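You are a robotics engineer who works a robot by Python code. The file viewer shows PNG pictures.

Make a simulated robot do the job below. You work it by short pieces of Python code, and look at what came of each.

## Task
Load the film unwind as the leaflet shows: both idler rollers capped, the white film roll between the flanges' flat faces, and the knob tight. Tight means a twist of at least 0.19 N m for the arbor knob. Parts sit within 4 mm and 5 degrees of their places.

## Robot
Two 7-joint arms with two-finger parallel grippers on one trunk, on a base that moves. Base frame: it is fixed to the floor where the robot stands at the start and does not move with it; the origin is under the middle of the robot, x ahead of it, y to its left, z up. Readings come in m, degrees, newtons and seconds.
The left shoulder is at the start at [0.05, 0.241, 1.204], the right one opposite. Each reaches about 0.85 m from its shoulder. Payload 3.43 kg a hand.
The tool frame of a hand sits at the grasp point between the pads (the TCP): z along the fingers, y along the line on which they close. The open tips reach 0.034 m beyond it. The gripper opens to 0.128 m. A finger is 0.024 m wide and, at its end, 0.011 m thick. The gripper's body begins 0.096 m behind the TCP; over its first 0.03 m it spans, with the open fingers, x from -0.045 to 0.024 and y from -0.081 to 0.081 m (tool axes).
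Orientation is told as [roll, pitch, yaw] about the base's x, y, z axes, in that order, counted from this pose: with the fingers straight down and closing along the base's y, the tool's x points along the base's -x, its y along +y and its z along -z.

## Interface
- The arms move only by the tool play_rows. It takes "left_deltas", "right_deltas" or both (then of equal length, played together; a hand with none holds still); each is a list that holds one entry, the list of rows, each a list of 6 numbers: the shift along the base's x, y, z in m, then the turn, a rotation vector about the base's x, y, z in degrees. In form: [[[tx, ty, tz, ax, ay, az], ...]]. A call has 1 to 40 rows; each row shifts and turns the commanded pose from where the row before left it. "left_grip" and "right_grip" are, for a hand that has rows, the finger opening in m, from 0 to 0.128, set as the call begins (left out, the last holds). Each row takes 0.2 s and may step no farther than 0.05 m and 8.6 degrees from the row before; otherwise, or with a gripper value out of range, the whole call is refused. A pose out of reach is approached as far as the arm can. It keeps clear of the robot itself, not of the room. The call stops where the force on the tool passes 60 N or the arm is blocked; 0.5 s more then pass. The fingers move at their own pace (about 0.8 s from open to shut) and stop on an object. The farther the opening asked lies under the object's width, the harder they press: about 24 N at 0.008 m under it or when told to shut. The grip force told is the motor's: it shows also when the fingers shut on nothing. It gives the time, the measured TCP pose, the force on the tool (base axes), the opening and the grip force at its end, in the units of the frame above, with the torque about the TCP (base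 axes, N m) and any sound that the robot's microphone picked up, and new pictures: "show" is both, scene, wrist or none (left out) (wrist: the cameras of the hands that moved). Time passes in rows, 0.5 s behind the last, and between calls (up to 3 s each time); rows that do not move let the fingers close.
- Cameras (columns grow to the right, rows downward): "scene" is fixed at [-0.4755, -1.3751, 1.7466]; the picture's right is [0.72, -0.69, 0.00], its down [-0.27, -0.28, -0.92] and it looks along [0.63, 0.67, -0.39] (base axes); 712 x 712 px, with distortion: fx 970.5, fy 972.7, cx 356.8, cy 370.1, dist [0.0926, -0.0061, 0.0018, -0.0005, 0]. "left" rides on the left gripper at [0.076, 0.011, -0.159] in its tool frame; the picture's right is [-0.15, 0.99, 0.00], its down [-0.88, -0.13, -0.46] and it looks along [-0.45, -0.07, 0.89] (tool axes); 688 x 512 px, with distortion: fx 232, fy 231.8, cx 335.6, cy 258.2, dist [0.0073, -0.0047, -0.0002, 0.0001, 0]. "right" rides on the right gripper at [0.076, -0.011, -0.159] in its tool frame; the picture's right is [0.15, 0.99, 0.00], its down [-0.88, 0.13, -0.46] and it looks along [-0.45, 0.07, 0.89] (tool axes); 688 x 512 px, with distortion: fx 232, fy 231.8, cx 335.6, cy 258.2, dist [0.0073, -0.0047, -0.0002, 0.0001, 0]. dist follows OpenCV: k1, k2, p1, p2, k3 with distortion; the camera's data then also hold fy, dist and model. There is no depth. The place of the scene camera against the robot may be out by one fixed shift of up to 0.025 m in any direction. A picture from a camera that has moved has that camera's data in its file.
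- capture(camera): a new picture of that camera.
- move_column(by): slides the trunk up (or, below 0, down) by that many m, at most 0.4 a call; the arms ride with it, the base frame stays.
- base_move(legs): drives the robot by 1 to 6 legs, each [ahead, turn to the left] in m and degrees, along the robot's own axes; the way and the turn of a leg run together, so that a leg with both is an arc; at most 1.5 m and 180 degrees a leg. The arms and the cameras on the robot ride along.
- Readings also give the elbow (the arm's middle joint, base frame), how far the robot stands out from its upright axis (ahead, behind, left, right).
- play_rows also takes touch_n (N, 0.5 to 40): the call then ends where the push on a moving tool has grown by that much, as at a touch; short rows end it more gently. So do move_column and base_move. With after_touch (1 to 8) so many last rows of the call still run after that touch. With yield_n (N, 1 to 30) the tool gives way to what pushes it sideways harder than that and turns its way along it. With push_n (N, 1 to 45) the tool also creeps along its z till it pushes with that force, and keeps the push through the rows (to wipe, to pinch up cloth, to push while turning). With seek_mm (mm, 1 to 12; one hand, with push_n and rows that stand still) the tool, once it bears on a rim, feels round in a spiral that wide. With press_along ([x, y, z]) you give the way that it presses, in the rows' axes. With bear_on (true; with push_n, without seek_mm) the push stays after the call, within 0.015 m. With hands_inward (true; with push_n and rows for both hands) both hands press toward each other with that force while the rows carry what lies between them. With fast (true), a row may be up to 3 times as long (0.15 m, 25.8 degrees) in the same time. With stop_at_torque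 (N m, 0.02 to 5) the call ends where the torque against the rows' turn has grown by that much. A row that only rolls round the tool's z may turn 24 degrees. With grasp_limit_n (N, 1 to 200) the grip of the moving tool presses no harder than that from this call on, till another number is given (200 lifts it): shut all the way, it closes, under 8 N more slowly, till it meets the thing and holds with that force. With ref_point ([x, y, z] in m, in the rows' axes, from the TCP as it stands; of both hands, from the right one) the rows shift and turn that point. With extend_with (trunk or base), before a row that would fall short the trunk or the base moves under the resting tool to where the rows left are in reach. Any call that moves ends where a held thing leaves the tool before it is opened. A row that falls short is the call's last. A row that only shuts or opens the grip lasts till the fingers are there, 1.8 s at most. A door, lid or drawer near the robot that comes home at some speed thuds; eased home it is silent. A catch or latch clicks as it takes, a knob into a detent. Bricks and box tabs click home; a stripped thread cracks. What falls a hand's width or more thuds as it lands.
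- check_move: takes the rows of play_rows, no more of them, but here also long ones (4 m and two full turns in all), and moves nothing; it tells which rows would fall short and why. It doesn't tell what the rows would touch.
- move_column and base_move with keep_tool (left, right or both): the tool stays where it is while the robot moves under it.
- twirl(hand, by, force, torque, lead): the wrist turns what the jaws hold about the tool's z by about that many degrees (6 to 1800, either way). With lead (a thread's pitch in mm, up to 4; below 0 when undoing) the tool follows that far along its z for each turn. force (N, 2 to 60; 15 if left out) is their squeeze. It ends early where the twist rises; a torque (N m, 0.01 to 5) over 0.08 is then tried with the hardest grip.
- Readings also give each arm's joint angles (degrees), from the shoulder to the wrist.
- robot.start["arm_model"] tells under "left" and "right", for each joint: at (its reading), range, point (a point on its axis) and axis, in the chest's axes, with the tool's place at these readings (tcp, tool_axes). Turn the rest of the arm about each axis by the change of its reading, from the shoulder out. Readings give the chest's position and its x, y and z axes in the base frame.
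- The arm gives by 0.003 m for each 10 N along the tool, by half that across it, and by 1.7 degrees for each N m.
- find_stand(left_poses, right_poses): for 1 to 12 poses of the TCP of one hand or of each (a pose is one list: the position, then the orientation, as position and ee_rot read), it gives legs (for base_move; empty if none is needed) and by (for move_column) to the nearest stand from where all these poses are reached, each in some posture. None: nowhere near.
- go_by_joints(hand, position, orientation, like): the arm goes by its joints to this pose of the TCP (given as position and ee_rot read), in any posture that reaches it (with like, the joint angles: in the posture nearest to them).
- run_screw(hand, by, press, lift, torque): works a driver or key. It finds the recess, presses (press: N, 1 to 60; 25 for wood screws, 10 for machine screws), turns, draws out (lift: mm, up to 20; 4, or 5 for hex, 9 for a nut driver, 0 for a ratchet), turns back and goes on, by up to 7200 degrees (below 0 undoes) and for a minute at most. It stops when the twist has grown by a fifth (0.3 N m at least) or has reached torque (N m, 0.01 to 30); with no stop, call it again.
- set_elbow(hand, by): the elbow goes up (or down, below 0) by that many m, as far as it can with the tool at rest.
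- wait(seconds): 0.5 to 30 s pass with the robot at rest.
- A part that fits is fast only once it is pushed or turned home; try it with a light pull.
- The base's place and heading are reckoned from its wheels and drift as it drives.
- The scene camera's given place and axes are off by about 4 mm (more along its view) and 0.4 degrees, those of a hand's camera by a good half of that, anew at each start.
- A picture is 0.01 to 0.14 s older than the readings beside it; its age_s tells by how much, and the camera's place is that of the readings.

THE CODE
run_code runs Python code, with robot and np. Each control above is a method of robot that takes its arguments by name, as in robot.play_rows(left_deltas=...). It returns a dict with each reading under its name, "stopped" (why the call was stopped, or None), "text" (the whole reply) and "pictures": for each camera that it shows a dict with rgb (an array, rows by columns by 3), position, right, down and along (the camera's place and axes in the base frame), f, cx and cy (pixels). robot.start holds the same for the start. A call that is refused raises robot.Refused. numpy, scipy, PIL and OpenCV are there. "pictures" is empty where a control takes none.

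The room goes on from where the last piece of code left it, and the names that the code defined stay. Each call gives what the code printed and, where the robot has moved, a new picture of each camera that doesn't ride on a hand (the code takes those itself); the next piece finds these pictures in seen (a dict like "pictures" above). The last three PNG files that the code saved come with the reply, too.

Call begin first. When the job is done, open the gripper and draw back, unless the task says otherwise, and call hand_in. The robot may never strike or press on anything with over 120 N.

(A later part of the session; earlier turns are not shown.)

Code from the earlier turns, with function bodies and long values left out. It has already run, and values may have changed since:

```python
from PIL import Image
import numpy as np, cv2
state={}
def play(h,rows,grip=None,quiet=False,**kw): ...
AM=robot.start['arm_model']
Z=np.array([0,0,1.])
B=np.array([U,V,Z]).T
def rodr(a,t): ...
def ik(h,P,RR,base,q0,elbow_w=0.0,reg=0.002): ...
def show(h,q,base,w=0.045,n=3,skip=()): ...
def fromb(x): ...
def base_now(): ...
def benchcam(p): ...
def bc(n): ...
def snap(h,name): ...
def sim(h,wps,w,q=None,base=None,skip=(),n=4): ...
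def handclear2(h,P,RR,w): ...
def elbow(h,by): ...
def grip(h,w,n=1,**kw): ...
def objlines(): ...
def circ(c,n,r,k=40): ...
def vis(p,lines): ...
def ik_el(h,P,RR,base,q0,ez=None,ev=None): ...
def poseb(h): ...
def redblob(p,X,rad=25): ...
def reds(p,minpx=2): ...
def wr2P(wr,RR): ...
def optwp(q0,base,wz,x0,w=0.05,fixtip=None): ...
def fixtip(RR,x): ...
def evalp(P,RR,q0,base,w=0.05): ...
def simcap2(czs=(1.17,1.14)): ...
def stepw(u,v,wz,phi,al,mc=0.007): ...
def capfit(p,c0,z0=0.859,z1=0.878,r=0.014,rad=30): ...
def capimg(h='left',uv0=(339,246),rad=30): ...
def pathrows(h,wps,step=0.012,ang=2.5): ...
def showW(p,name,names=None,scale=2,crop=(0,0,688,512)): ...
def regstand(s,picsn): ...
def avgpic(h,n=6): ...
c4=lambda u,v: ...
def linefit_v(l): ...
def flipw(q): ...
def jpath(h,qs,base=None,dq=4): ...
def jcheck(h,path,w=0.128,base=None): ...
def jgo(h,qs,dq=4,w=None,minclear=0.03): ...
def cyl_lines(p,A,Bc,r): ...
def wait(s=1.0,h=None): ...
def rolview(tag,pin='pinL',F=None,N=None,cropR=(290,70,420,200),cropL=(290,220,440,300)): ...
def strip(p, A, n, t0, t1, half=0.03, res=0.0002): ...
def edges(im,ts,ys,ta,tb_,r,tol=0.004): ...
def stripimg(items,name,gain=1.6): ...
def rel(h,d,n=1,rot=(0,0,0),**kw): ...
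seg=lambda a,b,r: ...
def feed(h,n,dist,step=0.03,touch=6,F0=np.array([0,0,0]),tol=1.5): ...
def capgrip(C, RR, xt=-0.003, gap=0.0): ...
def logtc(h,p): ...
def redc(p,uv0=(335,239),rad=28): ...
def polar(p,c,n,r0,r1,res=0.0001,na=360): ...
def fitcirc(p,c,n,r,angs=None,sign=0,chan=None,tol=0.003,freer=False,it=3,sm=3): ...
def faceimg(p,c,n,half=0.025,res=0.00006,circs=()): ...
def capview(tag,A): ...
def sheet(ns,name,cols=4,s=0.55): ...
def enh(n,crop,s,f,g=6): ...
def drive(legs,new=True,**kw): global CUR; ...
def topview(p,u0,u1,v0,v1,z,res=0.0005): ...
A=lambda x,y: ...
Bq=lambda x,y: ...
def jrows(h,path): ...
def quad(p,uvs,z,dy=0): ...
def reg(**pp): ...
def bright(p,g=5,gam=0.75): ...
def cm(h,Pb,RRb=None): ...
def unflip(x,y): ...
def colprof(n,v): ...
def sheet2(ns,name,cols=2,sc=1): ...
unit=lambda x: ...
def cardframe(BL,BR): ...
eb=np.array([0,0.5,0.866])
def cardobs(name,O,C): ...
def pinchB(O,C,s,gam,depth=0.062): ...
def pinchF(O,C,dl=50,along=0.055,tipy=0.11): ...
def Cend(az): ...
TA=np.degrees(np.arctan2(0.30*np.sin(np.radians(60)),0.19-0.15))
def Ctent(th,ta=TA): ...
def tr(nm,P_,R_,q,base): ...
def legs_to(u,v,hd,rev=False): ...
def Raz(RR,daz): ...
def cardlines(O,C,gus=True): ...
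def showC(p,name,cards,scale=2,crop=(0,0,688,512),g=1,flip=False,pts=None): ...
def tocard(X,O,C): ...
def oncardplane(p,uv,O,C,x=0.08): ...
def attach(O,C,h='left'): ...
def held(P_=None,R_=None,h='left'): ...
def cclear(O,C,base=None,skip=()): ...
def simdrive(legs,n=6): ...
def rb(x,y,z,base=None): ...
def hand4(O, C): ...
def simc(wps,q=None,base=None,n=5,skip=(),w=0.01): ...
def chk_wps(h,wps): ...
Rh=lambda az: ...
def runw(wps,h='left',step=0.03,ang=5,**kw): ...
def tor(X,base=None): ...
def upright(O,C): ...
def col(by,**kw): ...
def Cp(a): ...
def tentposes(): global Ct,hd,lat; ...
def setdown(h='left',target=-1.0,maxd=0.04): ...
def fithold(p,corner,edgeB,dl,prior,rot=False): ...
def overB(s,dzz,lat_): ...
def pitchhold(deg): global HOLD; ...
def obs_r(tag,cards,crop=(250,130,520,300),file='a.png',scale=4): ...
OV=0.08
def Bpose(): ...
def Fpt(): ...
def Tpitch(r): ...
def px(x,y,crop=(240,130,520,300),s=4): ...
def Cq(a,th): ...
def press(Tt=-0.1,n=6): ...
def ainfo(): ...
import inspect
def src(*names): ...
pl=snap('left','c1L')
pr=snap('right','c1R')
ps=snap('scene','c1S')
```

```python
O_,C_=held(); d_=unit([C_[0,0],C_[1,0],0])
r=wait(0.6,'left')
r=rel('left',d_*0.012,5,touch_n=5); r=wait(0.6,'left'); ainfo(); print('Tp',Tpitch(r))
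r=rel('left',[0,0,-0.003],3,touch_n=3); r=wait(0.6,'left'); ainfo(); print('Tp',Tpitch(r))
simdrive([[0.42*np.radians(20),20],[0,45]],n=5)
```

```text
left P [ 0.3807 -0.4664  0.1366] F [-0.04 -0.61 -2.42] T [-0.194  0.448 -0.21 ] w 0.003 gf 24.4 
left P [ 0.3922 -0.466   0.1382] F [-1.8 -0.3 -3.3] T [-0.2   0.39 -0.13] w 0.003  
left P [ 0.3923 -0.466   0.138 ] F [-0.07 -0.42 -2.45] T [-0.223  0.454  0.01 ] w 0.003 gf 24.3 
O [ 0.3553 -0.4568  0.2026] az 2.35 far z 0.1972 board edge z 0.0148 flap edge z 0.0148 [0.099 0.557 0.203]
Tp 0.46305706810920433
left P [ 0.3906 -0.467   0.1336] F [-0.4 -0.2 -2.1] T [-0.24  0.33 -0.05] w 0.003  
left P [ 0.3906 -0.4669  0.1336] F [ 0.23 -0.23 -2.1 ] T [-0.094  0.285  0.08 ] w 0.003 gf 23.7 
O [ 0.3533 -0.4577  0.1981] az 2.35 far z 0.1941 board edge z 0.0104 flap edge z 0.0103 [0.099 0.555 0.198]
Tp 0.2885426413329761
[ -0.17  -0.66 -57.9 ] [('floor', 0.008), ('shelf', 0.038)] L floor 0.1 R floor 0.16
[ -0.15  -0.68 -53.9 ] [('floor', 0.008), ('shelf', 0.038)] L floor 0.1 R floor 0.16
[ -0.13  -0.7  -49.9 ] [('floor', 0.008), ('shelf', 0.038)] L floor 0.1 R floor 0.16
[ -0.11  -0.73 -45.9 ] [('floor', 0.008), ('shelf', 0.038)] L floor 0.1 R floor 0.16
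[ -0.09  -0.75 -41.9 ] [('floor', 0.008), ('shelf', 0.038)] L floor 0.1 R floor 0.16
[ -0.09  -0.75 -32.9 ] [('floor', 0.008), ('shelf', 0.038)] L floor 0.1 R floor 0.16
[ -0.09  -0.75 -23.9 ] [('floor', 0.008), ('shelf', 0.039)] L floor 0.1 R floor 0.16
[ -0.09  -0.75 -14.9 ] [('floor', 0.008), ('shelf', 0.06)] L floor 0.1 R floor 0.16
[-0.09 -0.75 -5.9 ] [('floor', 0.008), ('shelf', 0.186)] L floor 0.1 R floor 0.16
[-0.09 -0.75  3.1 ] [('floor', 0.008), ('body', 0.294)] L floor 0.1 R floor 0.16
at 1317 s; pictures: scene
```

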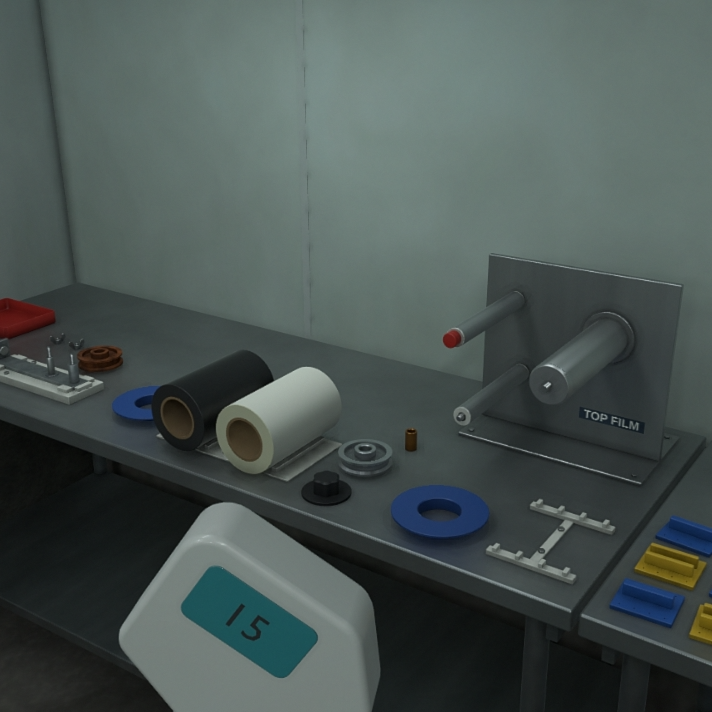

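```python
press(-0.2,8); ainfo()
def sweep(R,a,tag=None,**kw):
    r=drive([[float(R*np.radians(a)),float(a)]],**kw); r=wait(0.5,'left'); ainfo(); print('Tp',round(Tpitch(r),2),'Bfar flap',np.round(Bpose()[0]+Bpose()[1]@[0.42,0.19,0],3))
    return r
r=sweep(0.42,4)
pr=snap('right','c2R'); showC(pr,'a.png',[held(),Bpose()],scale=4,crop=(400,190,660,320),g=2,flip=True)
```

```text
Tp -0.0 F [-0.05  0.13 -2.02]
  Tp -0.07 F [ 0.02  0.46 -0.62]
  Tp -0.34 F [ 0.01  0.38 -0.01]
O [ 0.356  -0.4558  0.1984] az 2.32 far z 0.1937 board edge z 0.011 flap edge z 0.0106 [0.098 0.559 0.198]
stand 54 [ -0.1685  -0.6572 -57.9043   0.8305] None  [0.358, 0.28, 0.621, 0.501]
left P [ 0.3935 -0.4519  0.1343] F [ 0.2  -0.57 -1.46] T [-0.284  0.355 -0.03 ] w 0.003 gf 24.3 
O [ 0.356  -0.4447  0.1989] az 5.52 far z 0.1934 board edge z 0.0114 flap edge z 0.0111 [0.099 0.557 0.199]
Tp 0.38 Bfar flap [ 1.115 -0.397  0.004]
at 1321 s; pictures: scene, a.png
```

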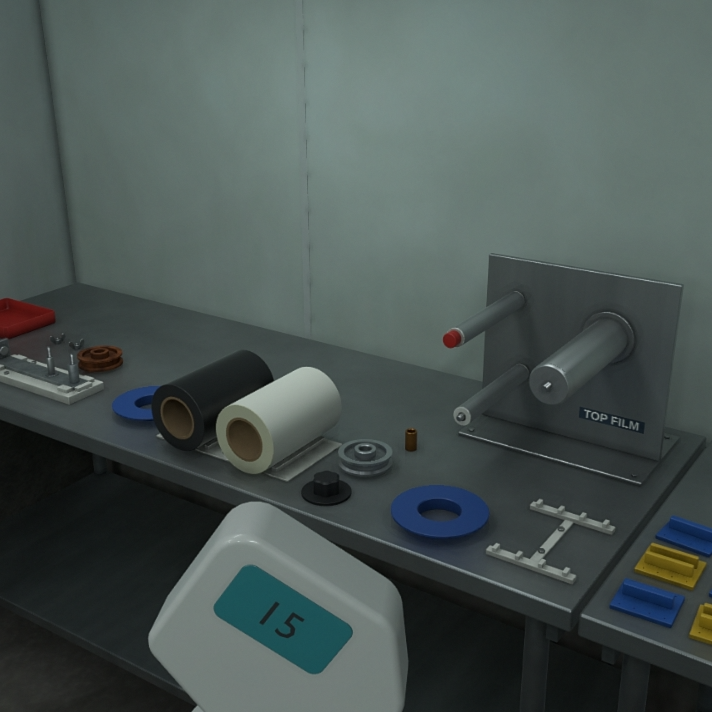

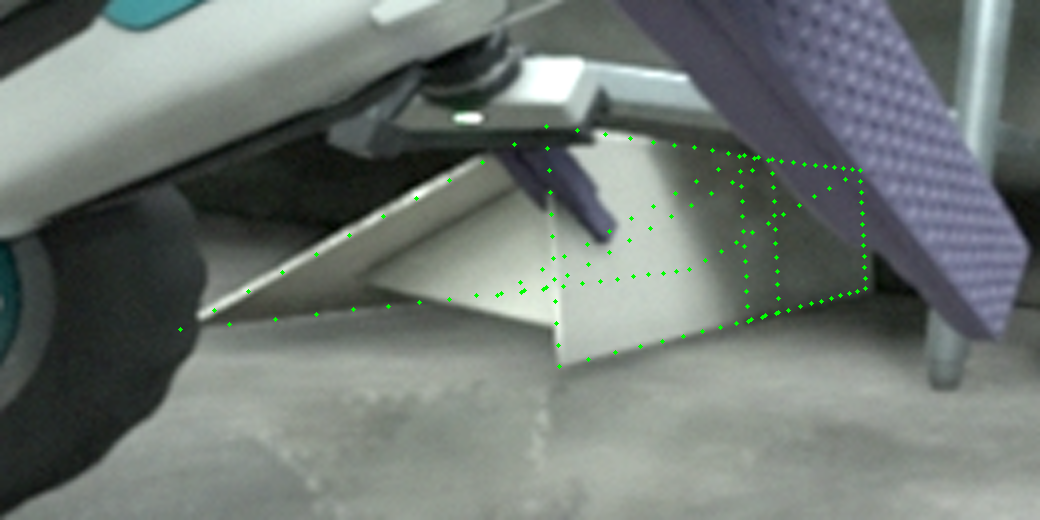

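```python
press(-0.1,8); ainfo()
r=sweep(0.42,5)
pr=snap('right','c3R'); showC(pr,'a.png',[held(),Bpose()],scale=5,crop=(400,190,620,320),g=2,flip=True)
```

```text
Tp 0.04 F [-0.58 -0.12 -1.7 ]
  Tp 0.04 F [-0.54 -0.13 -1.04]
  Tp -0.2 F [-0.54  0.7  -0.03]
O [ 0.3562 -0.4443  0.1994] az 6.08 far z 0.193 board edge z 0.0124 flap edge z 0.0115 [0.098 0.558 0.199]
stand 55 [ -0.1479  -0.6882 -52.8086   0.8301] None  [0.358, 0.28, 0.62, 0.501]
left P [ 0.3934 -0.4344  0.1338] F [ 0.82 -0.61 -1.27] T [ 1.102 -0.002  0.89 ] w 0.003 gf 24.1 
O [ 0.3556 -0.4304  0.1985] az 10.55 far z 0.1917 board edge z 0.0106 flap edge z 0.0108 [0.099 0.557 0.199]
Tp -0.2 Bfar flap [ 1.108 -0.317  0.004]
at 1327 s; pictures: scene, a.png
```

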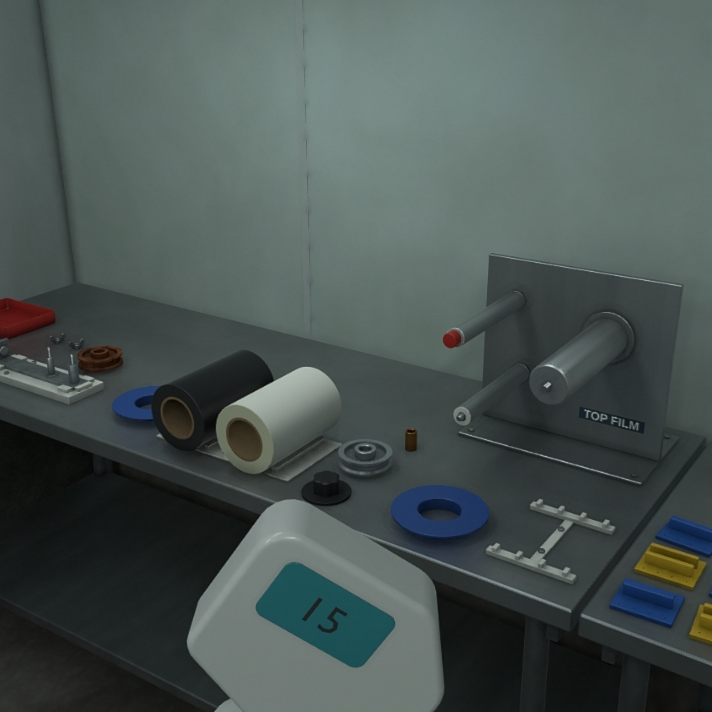

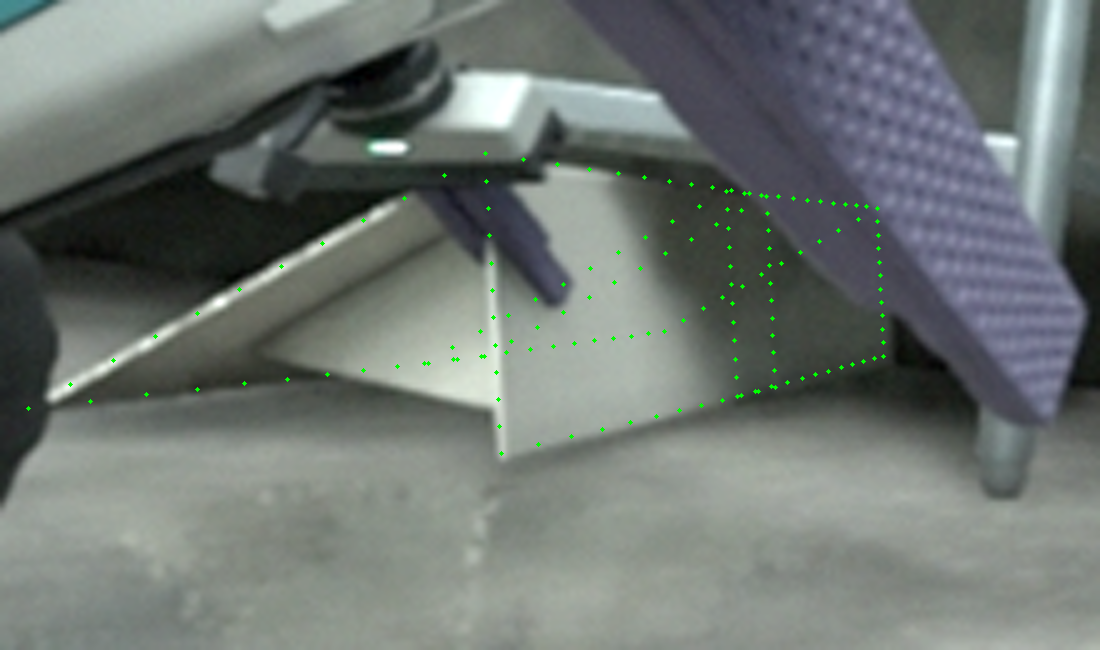

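```python
r=sweep(0.42,6)
pr=snap('right','c4R'); showC(pr,'a.png',[held(),Bpose()],scale=5,crop=(380,190,600,320),g=2,flip=True)
if Tpitch(r)>0.05: press(-0.05,5)
r=sweep(0.40,6)
pr=snap('right','c5R'); showC(pr,'b.png',[held(),Bpose()],scale=4,crop=(320,190,600,320),g=2,flip=True)
```

```text
stand 56 [ -0.1213  -0.7205 -46.898    0.831 ] None  [0.358, 0.28, 0.619, 0.501]
left P [ 0.3921 -0.412   0.1342] F [-0.92 -0.09 -0.96] T [-0.353  0.318 -0.16 ] w 0.003 gf 24.0 
O [ 0.3539 -0.412   0.1988] az 16.45 far z 0.1934 board edge z 0.011 flap edge z 0.011 [0.099 0.558 0.199]
Tp 0.4 Bfar flap [ 1.09  -0.222  0.004]
  Tp 0.22 F [-0.13  0.45 -0.7 ]
  Tp 0.26 F [-1.16  0.62 -0.46]
  Tp 0.1 F [ 0.09  0.05 -0.7 ]
  Tp -0.44 F [-0.66  0.35  0.23]
stand 57 [ -0.0915  -0.7495 -41.0363   0.8315] None  [0.358, 0.28, 0.619, 0.501]
left P [ 0.3886 -0.3902  0.134 ] F [0.26 0.47 0.14] T [ 0.224 -0.25  -0.09 ] w 0.0029 gf 23.8 
O [ 0.3517 -0.3932  0.1992] az 21.94 far z 0.1859 board edge z 0.0108 flap edge z 0.0116 [0.1   0.56  0.199]
Tp -0.32 Bfar flap [ 1.066 -0.133  0.004]
at 1335 s; pictures: scene, a.png, b.png
```

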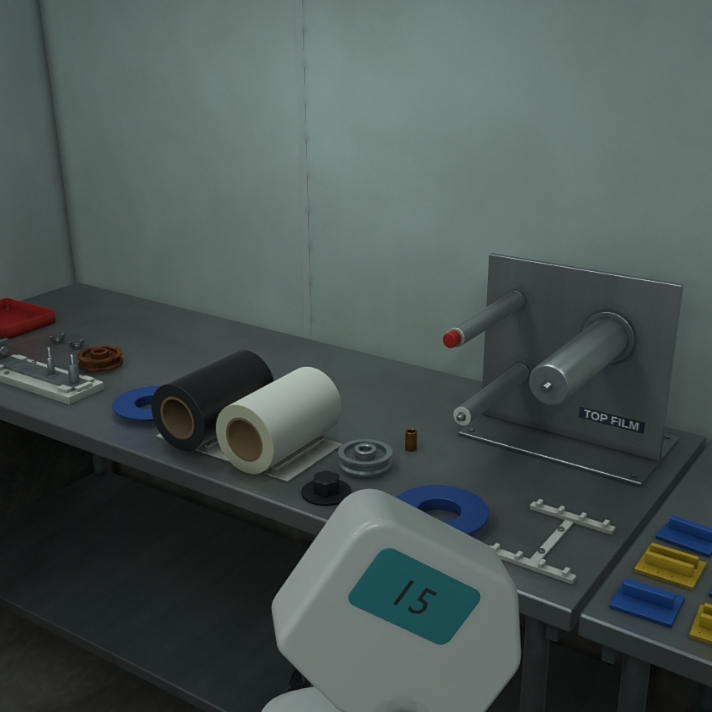

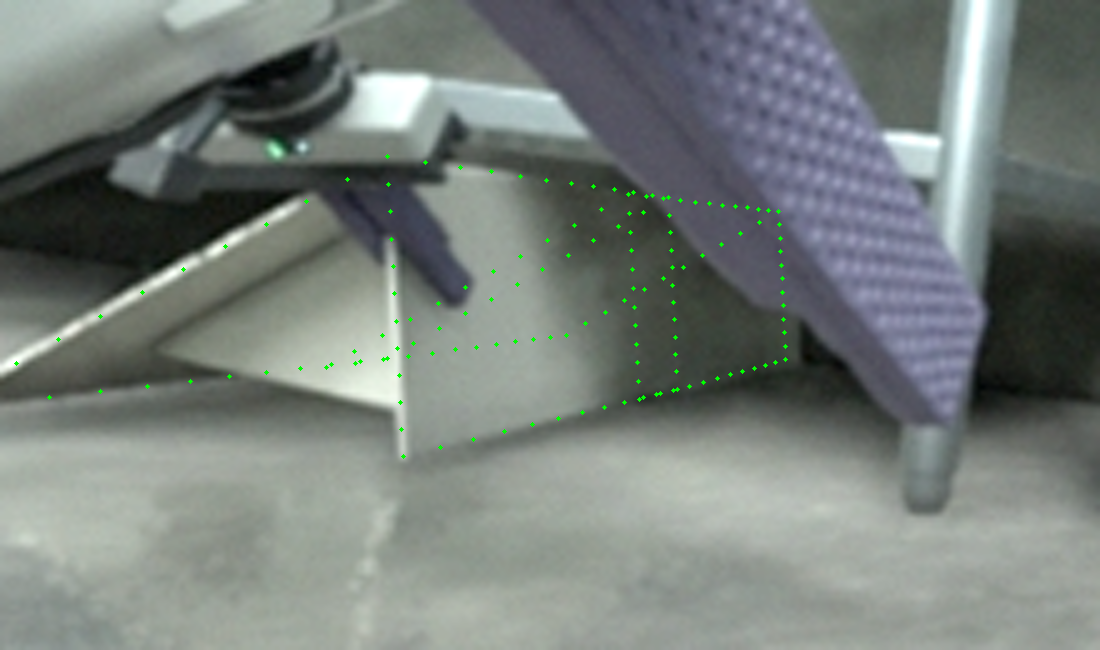

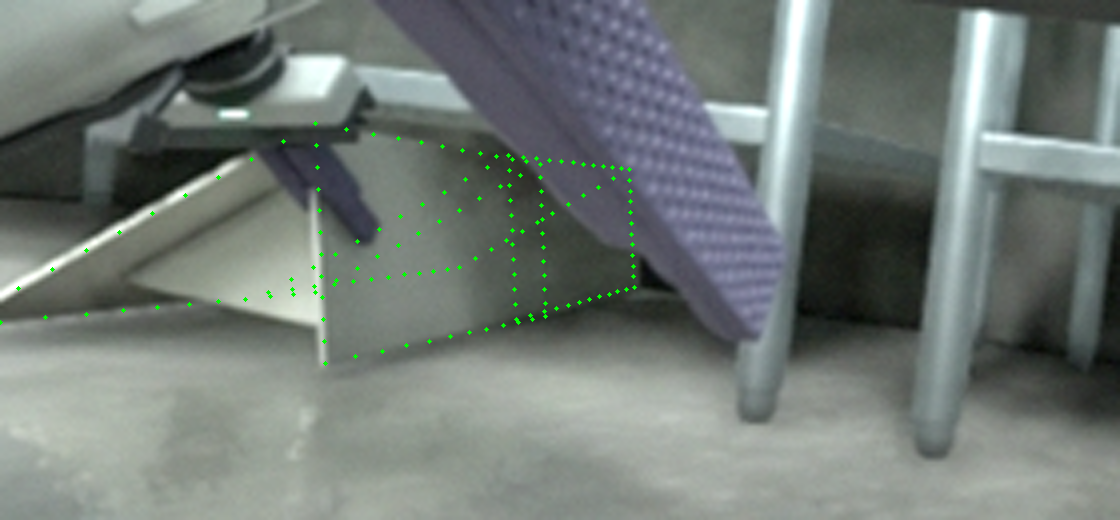

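```python
r=grip('right',0.03,n=5,quiet=True)
pr=snap('right','c6R'); showC(pr,'a.png',[held(),Bpose()],scale=5,crop=(320,190,560,320),g=2,flip=True,pts=np.array([[1.066,-0.265,0.01],[1.02,-0.31,0.01]]))
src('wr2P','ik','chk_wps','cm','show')
P_,R_=poseb('left'); q=np.array(state['left_joint angles']); print(q)
```

```text
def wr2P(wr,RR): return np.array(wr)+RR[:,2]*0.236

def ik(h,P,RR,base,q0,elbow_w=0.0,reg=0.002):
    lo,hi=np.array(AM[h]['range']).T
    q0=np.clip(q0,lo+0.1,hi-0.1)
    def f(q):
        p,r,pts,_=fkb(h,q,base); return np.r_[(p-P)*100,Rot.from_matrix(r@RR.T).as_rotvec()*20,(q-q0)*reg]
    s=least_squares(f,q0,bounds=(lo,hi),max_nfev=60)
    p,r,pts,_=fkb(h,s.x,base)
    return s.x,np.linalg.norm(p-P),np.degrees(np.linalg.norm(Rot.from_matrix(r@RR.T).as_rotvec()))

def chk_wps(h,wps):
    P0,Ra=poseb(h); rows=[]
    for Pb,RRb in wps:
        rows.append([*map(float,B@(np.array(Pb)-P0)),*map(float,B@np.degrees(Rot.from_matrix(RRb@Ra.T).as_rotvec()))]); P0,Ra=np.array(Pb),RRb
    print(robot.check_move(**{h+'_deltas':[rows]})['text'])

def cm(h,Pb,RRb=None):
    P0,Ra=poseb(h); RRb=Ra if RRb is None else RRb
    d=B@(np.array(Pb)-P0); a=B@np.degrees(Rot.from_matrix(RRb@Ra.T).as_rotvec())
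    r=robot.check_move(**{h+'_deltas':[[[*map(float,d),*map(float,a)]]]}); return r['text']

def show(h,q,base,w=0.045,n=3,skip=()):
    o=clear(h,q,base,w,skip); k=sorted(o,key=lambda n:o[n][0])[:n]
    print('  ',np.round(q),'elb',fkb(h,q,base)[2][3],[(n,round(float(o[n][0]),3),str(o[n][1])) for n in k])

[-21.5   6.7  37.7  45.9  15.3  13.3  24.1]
at 1337 s; pictures: scene, a.png
```

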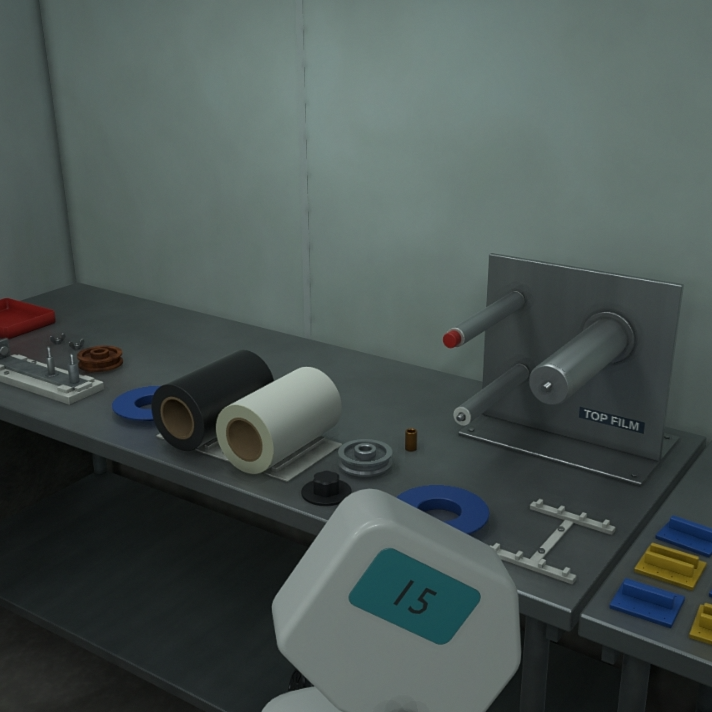

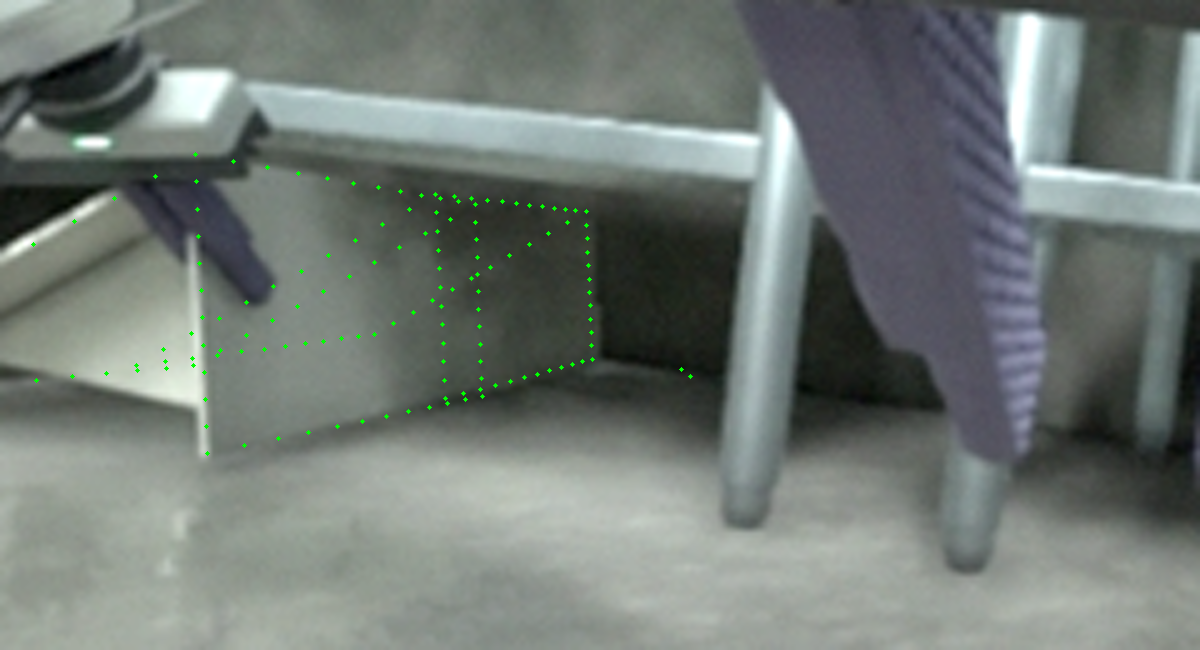

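```python
p=bc('c6R'); im=p['rgb'][230:290,400:520].astype(float)
im2=np.clip(im*5,0,255).astype(np.uint8)
Image.fromarray(cv2.resize(im2,None,fx=10,fy=10,interpolation=cv2.INTER_CUBIC)[::-1,::-1].copy()).save('a.png')
P_,R_=poseb('left'); q=np.array(state['left_joint angles']); wr=P_-R_[:,2]*0.236; print('wrist',wr,tor(wr))
wps=[]
for a in range(5,46,5):
    Rz_=rodr(Z,np.radians(a)); P1=wr+Rz_@(P_-wr); R1=Rz_@R_
    q,e,ea=ik('left',P1,R1,base_now(),q); print(a,np.round(e,4),np.round(ea,2),end=''); show('left',q,base_now(),0.01); wps.append((P1,R1))
chk_wps('left',wps)
print(AM['left']['range'])
```

```text
wrist [ 0.2155 -0.4353  0.2878] [0.0252 0.4385 0.2878]
5 0.0 0.0   [-20.   5.  43.  45.  16.  12.  22.] elb [ 0.0646 -0.5102  0.537 ] [('floor', 0.101, 'tip'), ('shelf', 0.107, 'body'), ('table', 0.263, 'upper')]
10 0.0 0.0   [-18.   3.  49.  45.  16.  11.  19.] elb [ 0.0652 -0.5211  0.5338] [('floor', 0.101, 'tip'), ('shelf', 0.106, 'body'), ('table', 0.263, 'upper')]
15 0.0 0.0   [-16.   2.  56.  45.  17.  10.  16.] elb [ 0.0672 -0.5326  0.5307] [('floor', 0.101, 'tip'), ('shelf', 0.105, 'body'), ('table', 0.263, 'upper')]
20 0.0 0.0   [-13.   0.  62.  45.  17.   9.  13.] elb [ 0.0708 -0.5443  0.5278] [('floor', 0.101, 'tip'), ('shelf', 0.106, 'body'), ('table', 0.263, 'upper')]
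25 0.0 0.0   [-11.  -1.  69.  45.  16.   8.  10.] elb [ 0.076  -0.556   0.5254] [('floor', 0.101, 'tip'), ('shelf', 0.109, 'body'), ('table', 0.263, 'upper')]
30 0.0 0.0   [-8. -2. 77. 45. 16.  7.  7.] elb [ 0.083  -0.5672  0.5234] [('floor', 0.101, 'tip'), ('shelf', 0.112, 'body'), ('table', 0.263, 'upper')]
35 0.0 0.0   [-5. -2. 84. 45. 16.  7.  4.] elb [ 0.0916 -0.5777  0.5219] [('floor', 0.101, 'tip'), ('shelf', 0.116, 'body'), ('table', 0.263, 'upper')]
40 0.0 0.0   [-2. -2. 92. 45. 15.  7.  1.] elb [ 0.1015 -0.587   0.5211] [('floor', 0.101, 'tip'), ('shelf', 0.121, 'body'), ('table', 0.263, 'upper')]
45 0.0 0.0   [ 1. -2. 99. 45. 15.  7. -2.] elb [ 0.1124 -0.5948  0.521 ] [('floor', 0.101, 'tip'), ('shelf', 0.127, 'body'), ('table', 0.263, 'upper')]
every row is in reach
[[-66.0, 170.0], [-23.0, 147.0], [-147.0, 147.0], [2.0, 144.0], [-164.0, 164.0], [-115.0, 115.0], [-172.0, 172.0]]
at 1337 s; pictures: scene, a.png
```

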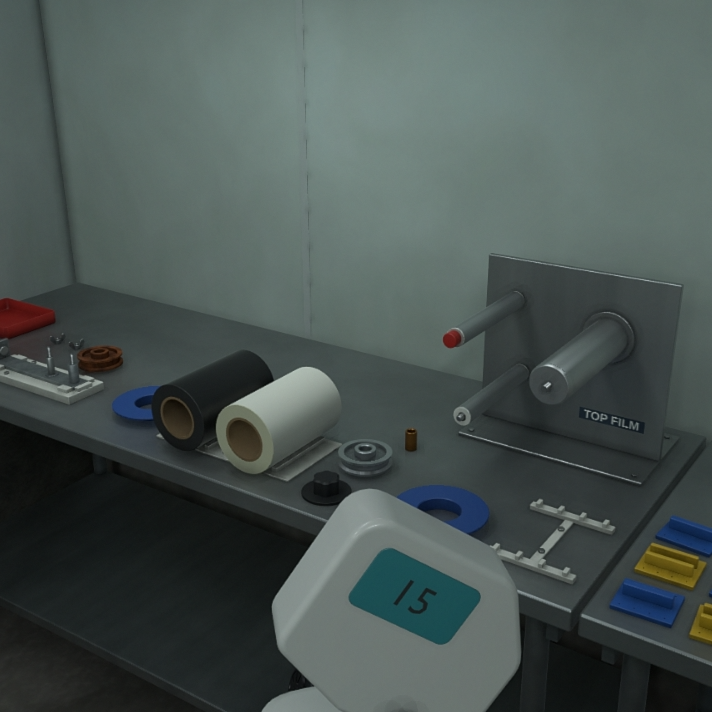

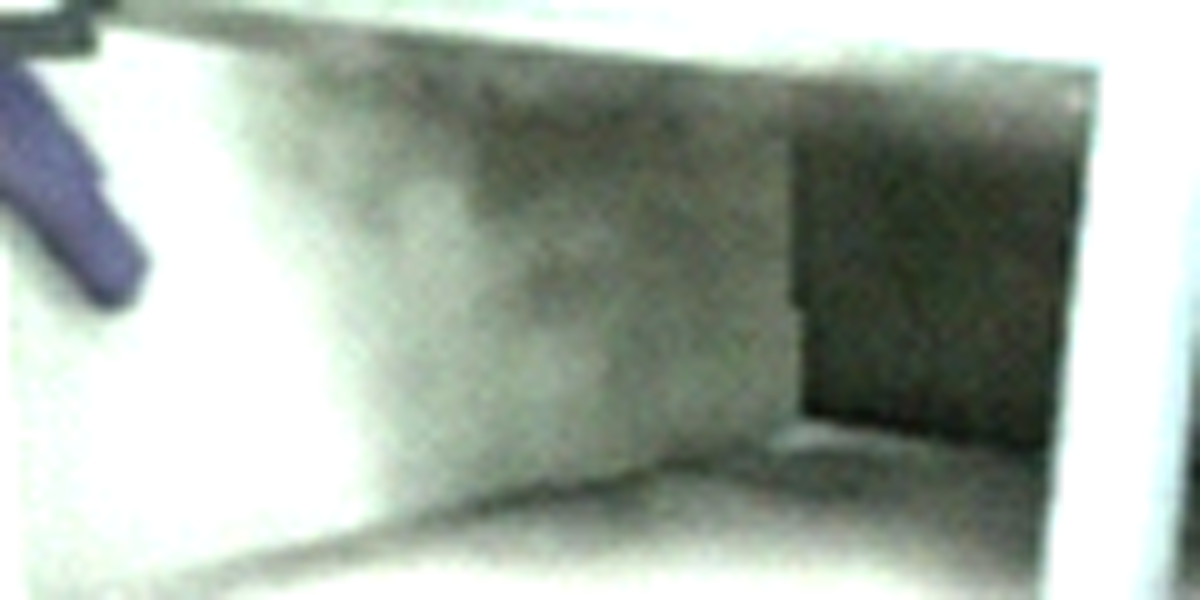

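```python
def armsweep(a,off=0.03,n=None):
    P_,R_=poseb('left'); O_,C_=held(); n_=np.cross(Z,unit([C_[0,0],C_[1,0],0])); c=P_-R_[:,2]*0.236+n_*off
    n=n or int(abs(a)/0.8); rows=[]; Pp=P_
    for i in range(1,n+1):
        P1=c+rodr(Z,np.radians(a*i/n))@(P_-c); rows.append([*map(float,B@(P1-Pp)),0,0,float(a/n)]); Pp=P1
    r=play('left',rows,quiet=True); r=wait(0.5,'left'); ainfo(); print('Tp',round(Tpitch(r),2),'Bfar flap',np.round(Bpose()[0]+Bpose()[1]@[0.42,0.19,0],3),state['left_joint angles']); return r
r=armsweep(8)
pr=snap('right','c7R'); showC(pr,'a.png',[held(),Bpose()],scale=5,crop=(380,190,620,320),g=2,flip=True)
```

```text
left P [ 0.3851 -0.366   0.1362] F [ 0.66 -0.97 -0.42] T [ 0.175 -0.24  -0.6  ] w 0.0028 gf 25.1 
O [ 0.3488 -0.3734  0.2014] az 29.11 far z 0.1876 board edge z 0.0121 flap edge z 0.014 [0.085 0.573 0.201]
Tp -0.3 Bfar flap [ 1.025 -0.026  0.004] [-19.3, 5.0, 45.1, 45.4, 16.5, 11.2, 21.4]
at 1340 s; pictures: scene, a.png
```

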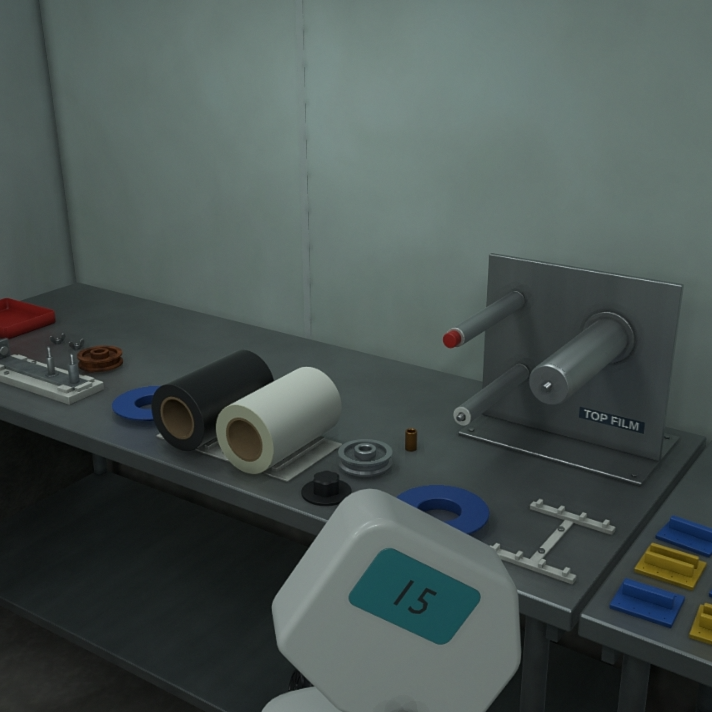

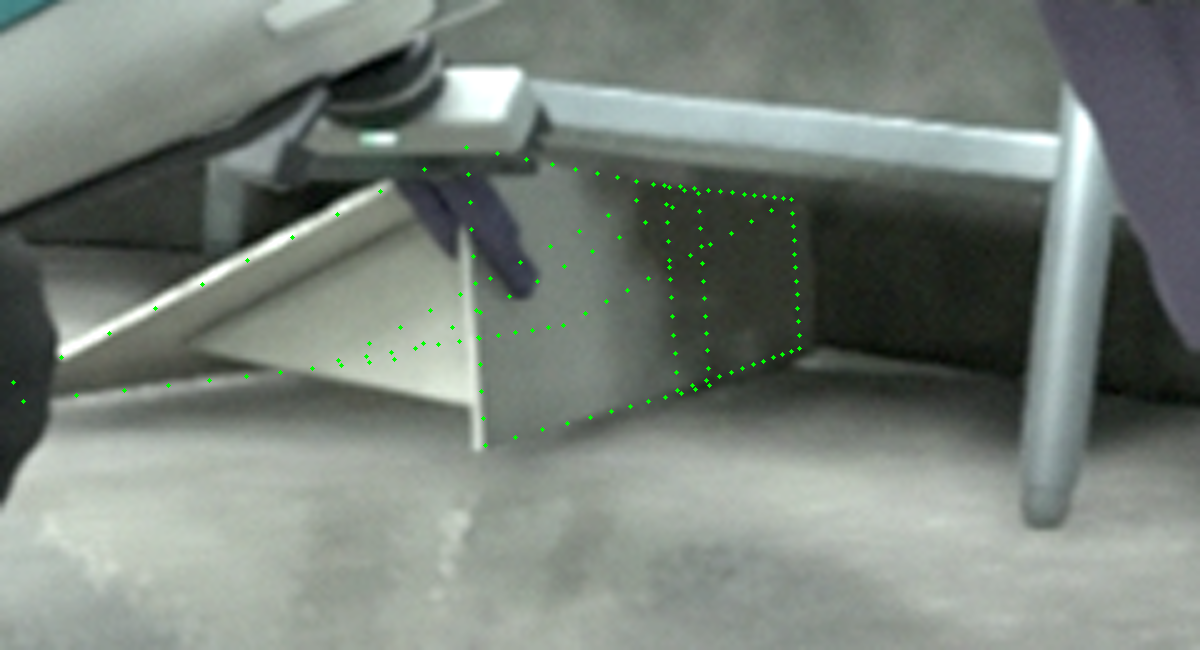

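```python
r=armsweep(11)
pr=snap('right','c8R'); showC(pr,'a.png',[held(),Bpose()],scale=5,crop=(380,190,620,320),g=2,flip=True)
if Tpitch(r)>0.1: press(0.0,4)
r=armsweep(11)
pr=snap('right','c9R'); showC(pr,'b.png',[held(),Bpose()],scale=5,crop=(380,190,620,320),g=2,flip=True)
```

```text
left P [ 0.3748 -0.3308  0.1367] F [ 1.19 -0.93  0.01] T [-0.417 -0.19  -1.04 ] w 0.0028 gf 23.9 
O [ 0.3406 -0.3452  0.2019] az 40.19 far z 0.1887 board edge z 0.0129 flap edge z 0.0144 [0.061 0.588 0.202]
Tp 0.12 Bfar flap [0.938 0.126 0.004] [-16.0, 3.8, 53.5, 43.8, 35.2, 9.9, 2.5]
  Tp -0.78 F [ 0.53 -1.3   0.13]
left P [ 0.3575 -0.3022  0.1372] F [ 0.88 -1.1  -0.33] T [ 0.156 -0.236 -0.63 ] w 0.003 gf 24.2 
O [ 0.3268 -0.3227  0.2025] az 51.29 far z 0.1879 board edge z 0.0134 flap edge z 0.015 [0.036 0.596 0.203]
Tp -0.27 Bfar flap [0.822 0.254 0.004] [-14.0, 2.8, 59.7, 44.5, 68.3, 10.6, -28.6]
at 1349 s; pictures: scene, a.png, b.png
```

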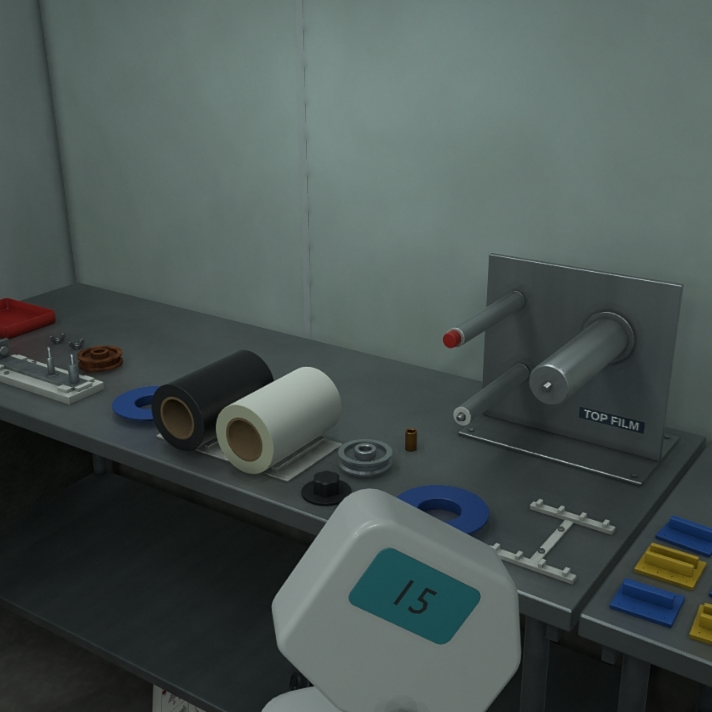

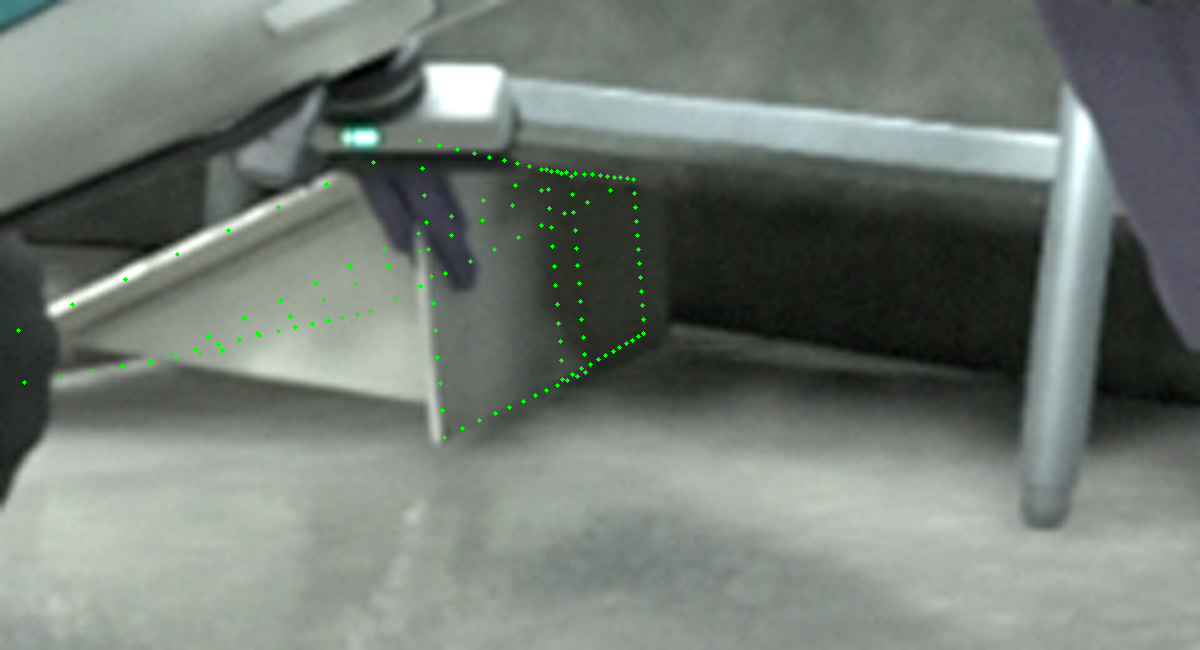

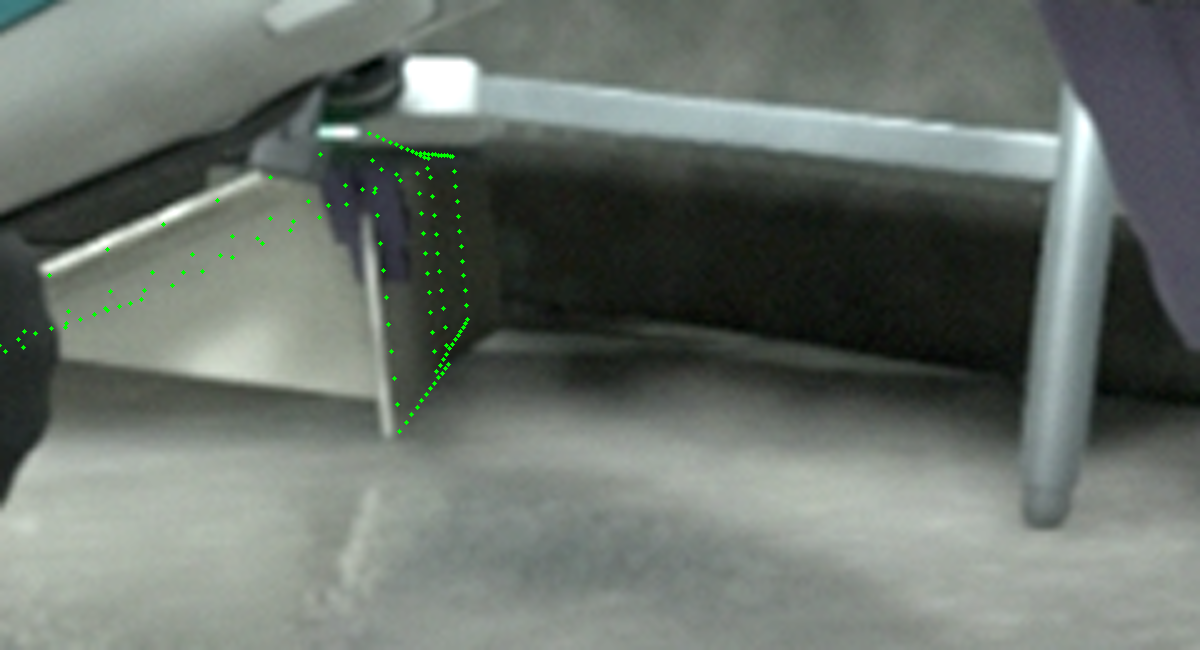

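```python
r=armsweep(10,off=0.05)
pr=snap('right','c10R'); showC(pr,'a.png',[held(),Bpose()],scale=4,crop=(380,190,660,330),g=2,flip=True)
Ob,Cb=Bpose(); b=base_now()
for a in range(0,31,5):
    Rz_=rodr(Z,np.radians(a)); c=np.array([b[0],b[1],0]); O2=c+Rz_@(Ob-c); C2=Rz_@Cb
    print(a,np.round(O2,3),np.round(O2+C2@[0.42,0.19,0],3),cclear(O2,C2,(b[0],b[1],b[2]+a,b[3]),skip=('floor',)))
simdrive([[0,25]],5)
```

```text
left P [ 0.3395 -0.273   0.1375] F [ 0.89 -0.14  0.21] T [ 0.177 -0.281 -0.63 ] w 0.003 gf 24.3 
O [ 0.3129 -0.2985  0.2028] az 61.39 far z 0.1882 board edge z 0.0137 flap edge z 0.0153 [0.009 0.605 0.203]
Tp -0.29 Bfar flap [0.7   0.356 0.004] [-9.1, 2.8, 72.3, 41.9, 72.1, 11.1, -37.6]
0 [0.473 0.001 0.192] [0.7   0.356 0.004] [('shelf', 0.043), ('wall', 0.46), ('lwall', 0.618)]
5 [0.406 0.048 0.192] [0.6   0.421 0.004] [('shelf', 0.043), ('wall', 0.56), ('lwall', 0.574)]
10 [0.334 0.088 0.192] [0.496 0.477 0.004] [('shelf', 0.043), ('lwall', 0.539), ('table', 0.618)]
15 [0.26  0.122 0.192] [0.387 0.523 0.004] [('shelf', 0.115), ('lwall', 0.515), ('table', 0.621)]
20 [0.182 0.149 0.192] [0.274 0.56  0.004] [('shelf', 0.224), ('lwall', 0.501), ('body', 0.636)]
25 [0.103 0.17  0.192] [0.158 0.587 0.004] [('shelf', 0.338), ('lwall', 0.496), ('body', 0.636)]
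30 [0.022 0.183 0.192] [0.041 0.604 0.004] [('shelf', 0.445), ('lwall', 0.496), ('body', 0.636)]
[ -0.09  -0.75 -36.03] [('floor', -0.0), ('shelf', 0.054)] L floor 0.1 R floor 0.16
[ -0.09  -0.75 -31.03] [('floor', -0.0), ('shelf', 0.114)] L floor 0.1 R floor 0.16
[ -0.09  -0.75 -26.03] [('floor', -0.0), ('shelf', 0.191)] L floor 0.1 R floor 0.16
[ -0.09  -0.75 -21.03] [('floor', -0.0), ('shelf', 0.274)] L floor 0.1 R floor 0.16
[ -0.09  -0.75 -16.03] [('floor', -0.0), ('body', 0.298)] L floor 0.1 R floor 0.16
at 1352 s; pictures: scene, a.png
```

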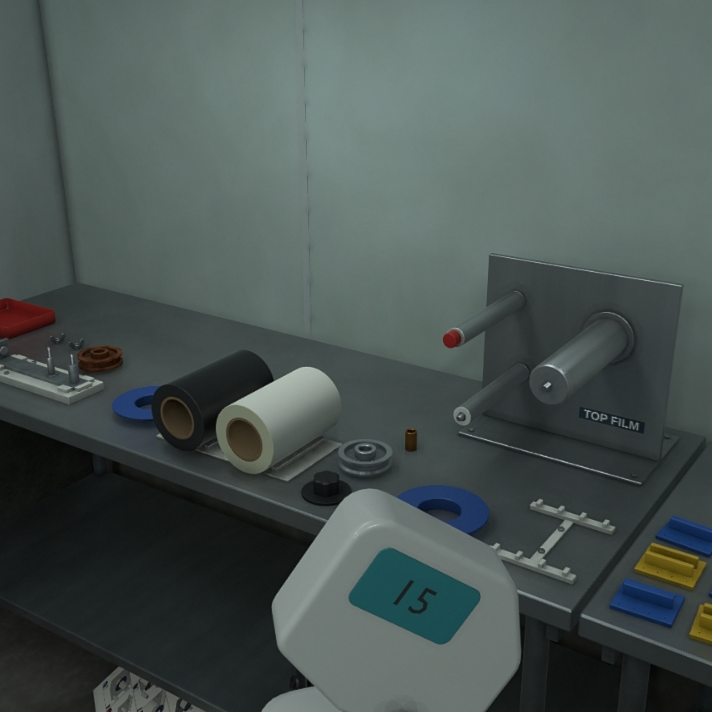

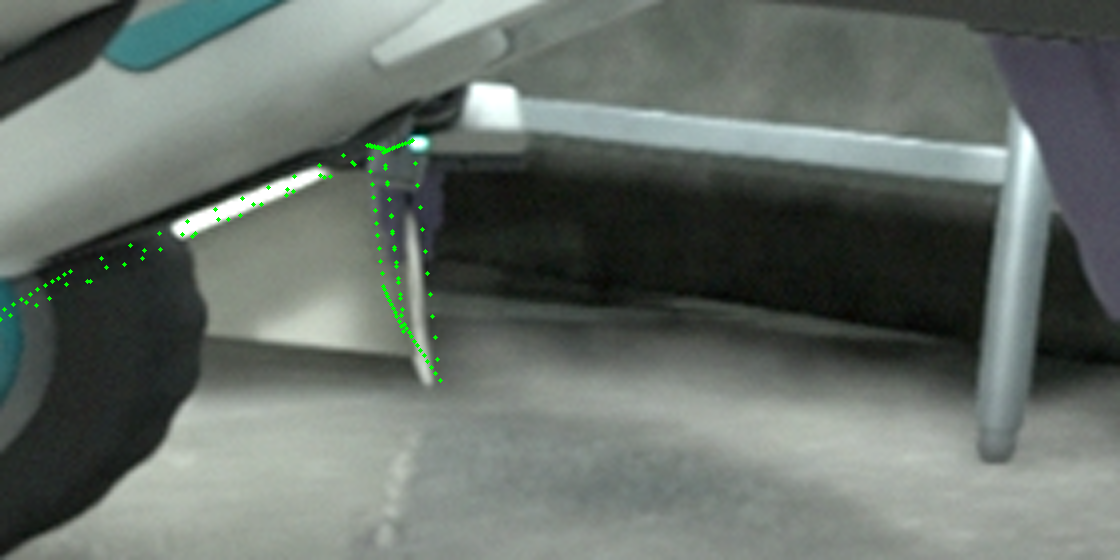

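```python
for i in range(2):
    r=sweep(0,6)
    if Tpitch(r)>0.15: press(0.05,3)
pl=snap('left','c11L'); showC(pl,'a.png',[held(),Bpose()],scale=2,g=2,flip=True,crop=(0,120,688,400))
pr=snap('right','c11R'); showC(pr,'b.png',[held(),Bpose()],scale=4,crop=(380,190,660,330),g=2,flip=True)
```

```text
stand 58 [ -0.0913  -0.7487 -35.0582   0.8308] None  [0.32, 0.28, 0.677, 0.501]
left P [ 0.286  -0.2318  0.1369] F [-0.7   0.55 -0.65] T [ 0.126 -0.23   0.02 ] w 0.003 gf 24.0 
O [ 0.2631 -0.2608  0.2022] az 68.82 far z 0.1887 board edge z 0.014 flap edge z 0.0145 [0.01  0.603 0.202]
Tp -0.2 Bfar flap [0.562 0.438 0.004]
stand 59 [ -0.0913  -0.7487 -29.0455   0.8308] None  [0.32, 0.28, 0.677, 0.501]
left P [ 0.2302 -0.1941  0.1369] F [-0.48 -0.09 -1.14] T [ 0.005 -0.124  0.04 ] w 0.003 gf 23.5 
O [ 0.2105 -0.2254  0.2022] az 75.02 far z 0.1881 board edge z 0.0139 flap edge z 0.0146 [0.01  0.604 0.202]
Tp -0.04 Bfar flap [0.432 0.502 0.004]
at 1356 s; pictures: scene, a.png, b.png
```

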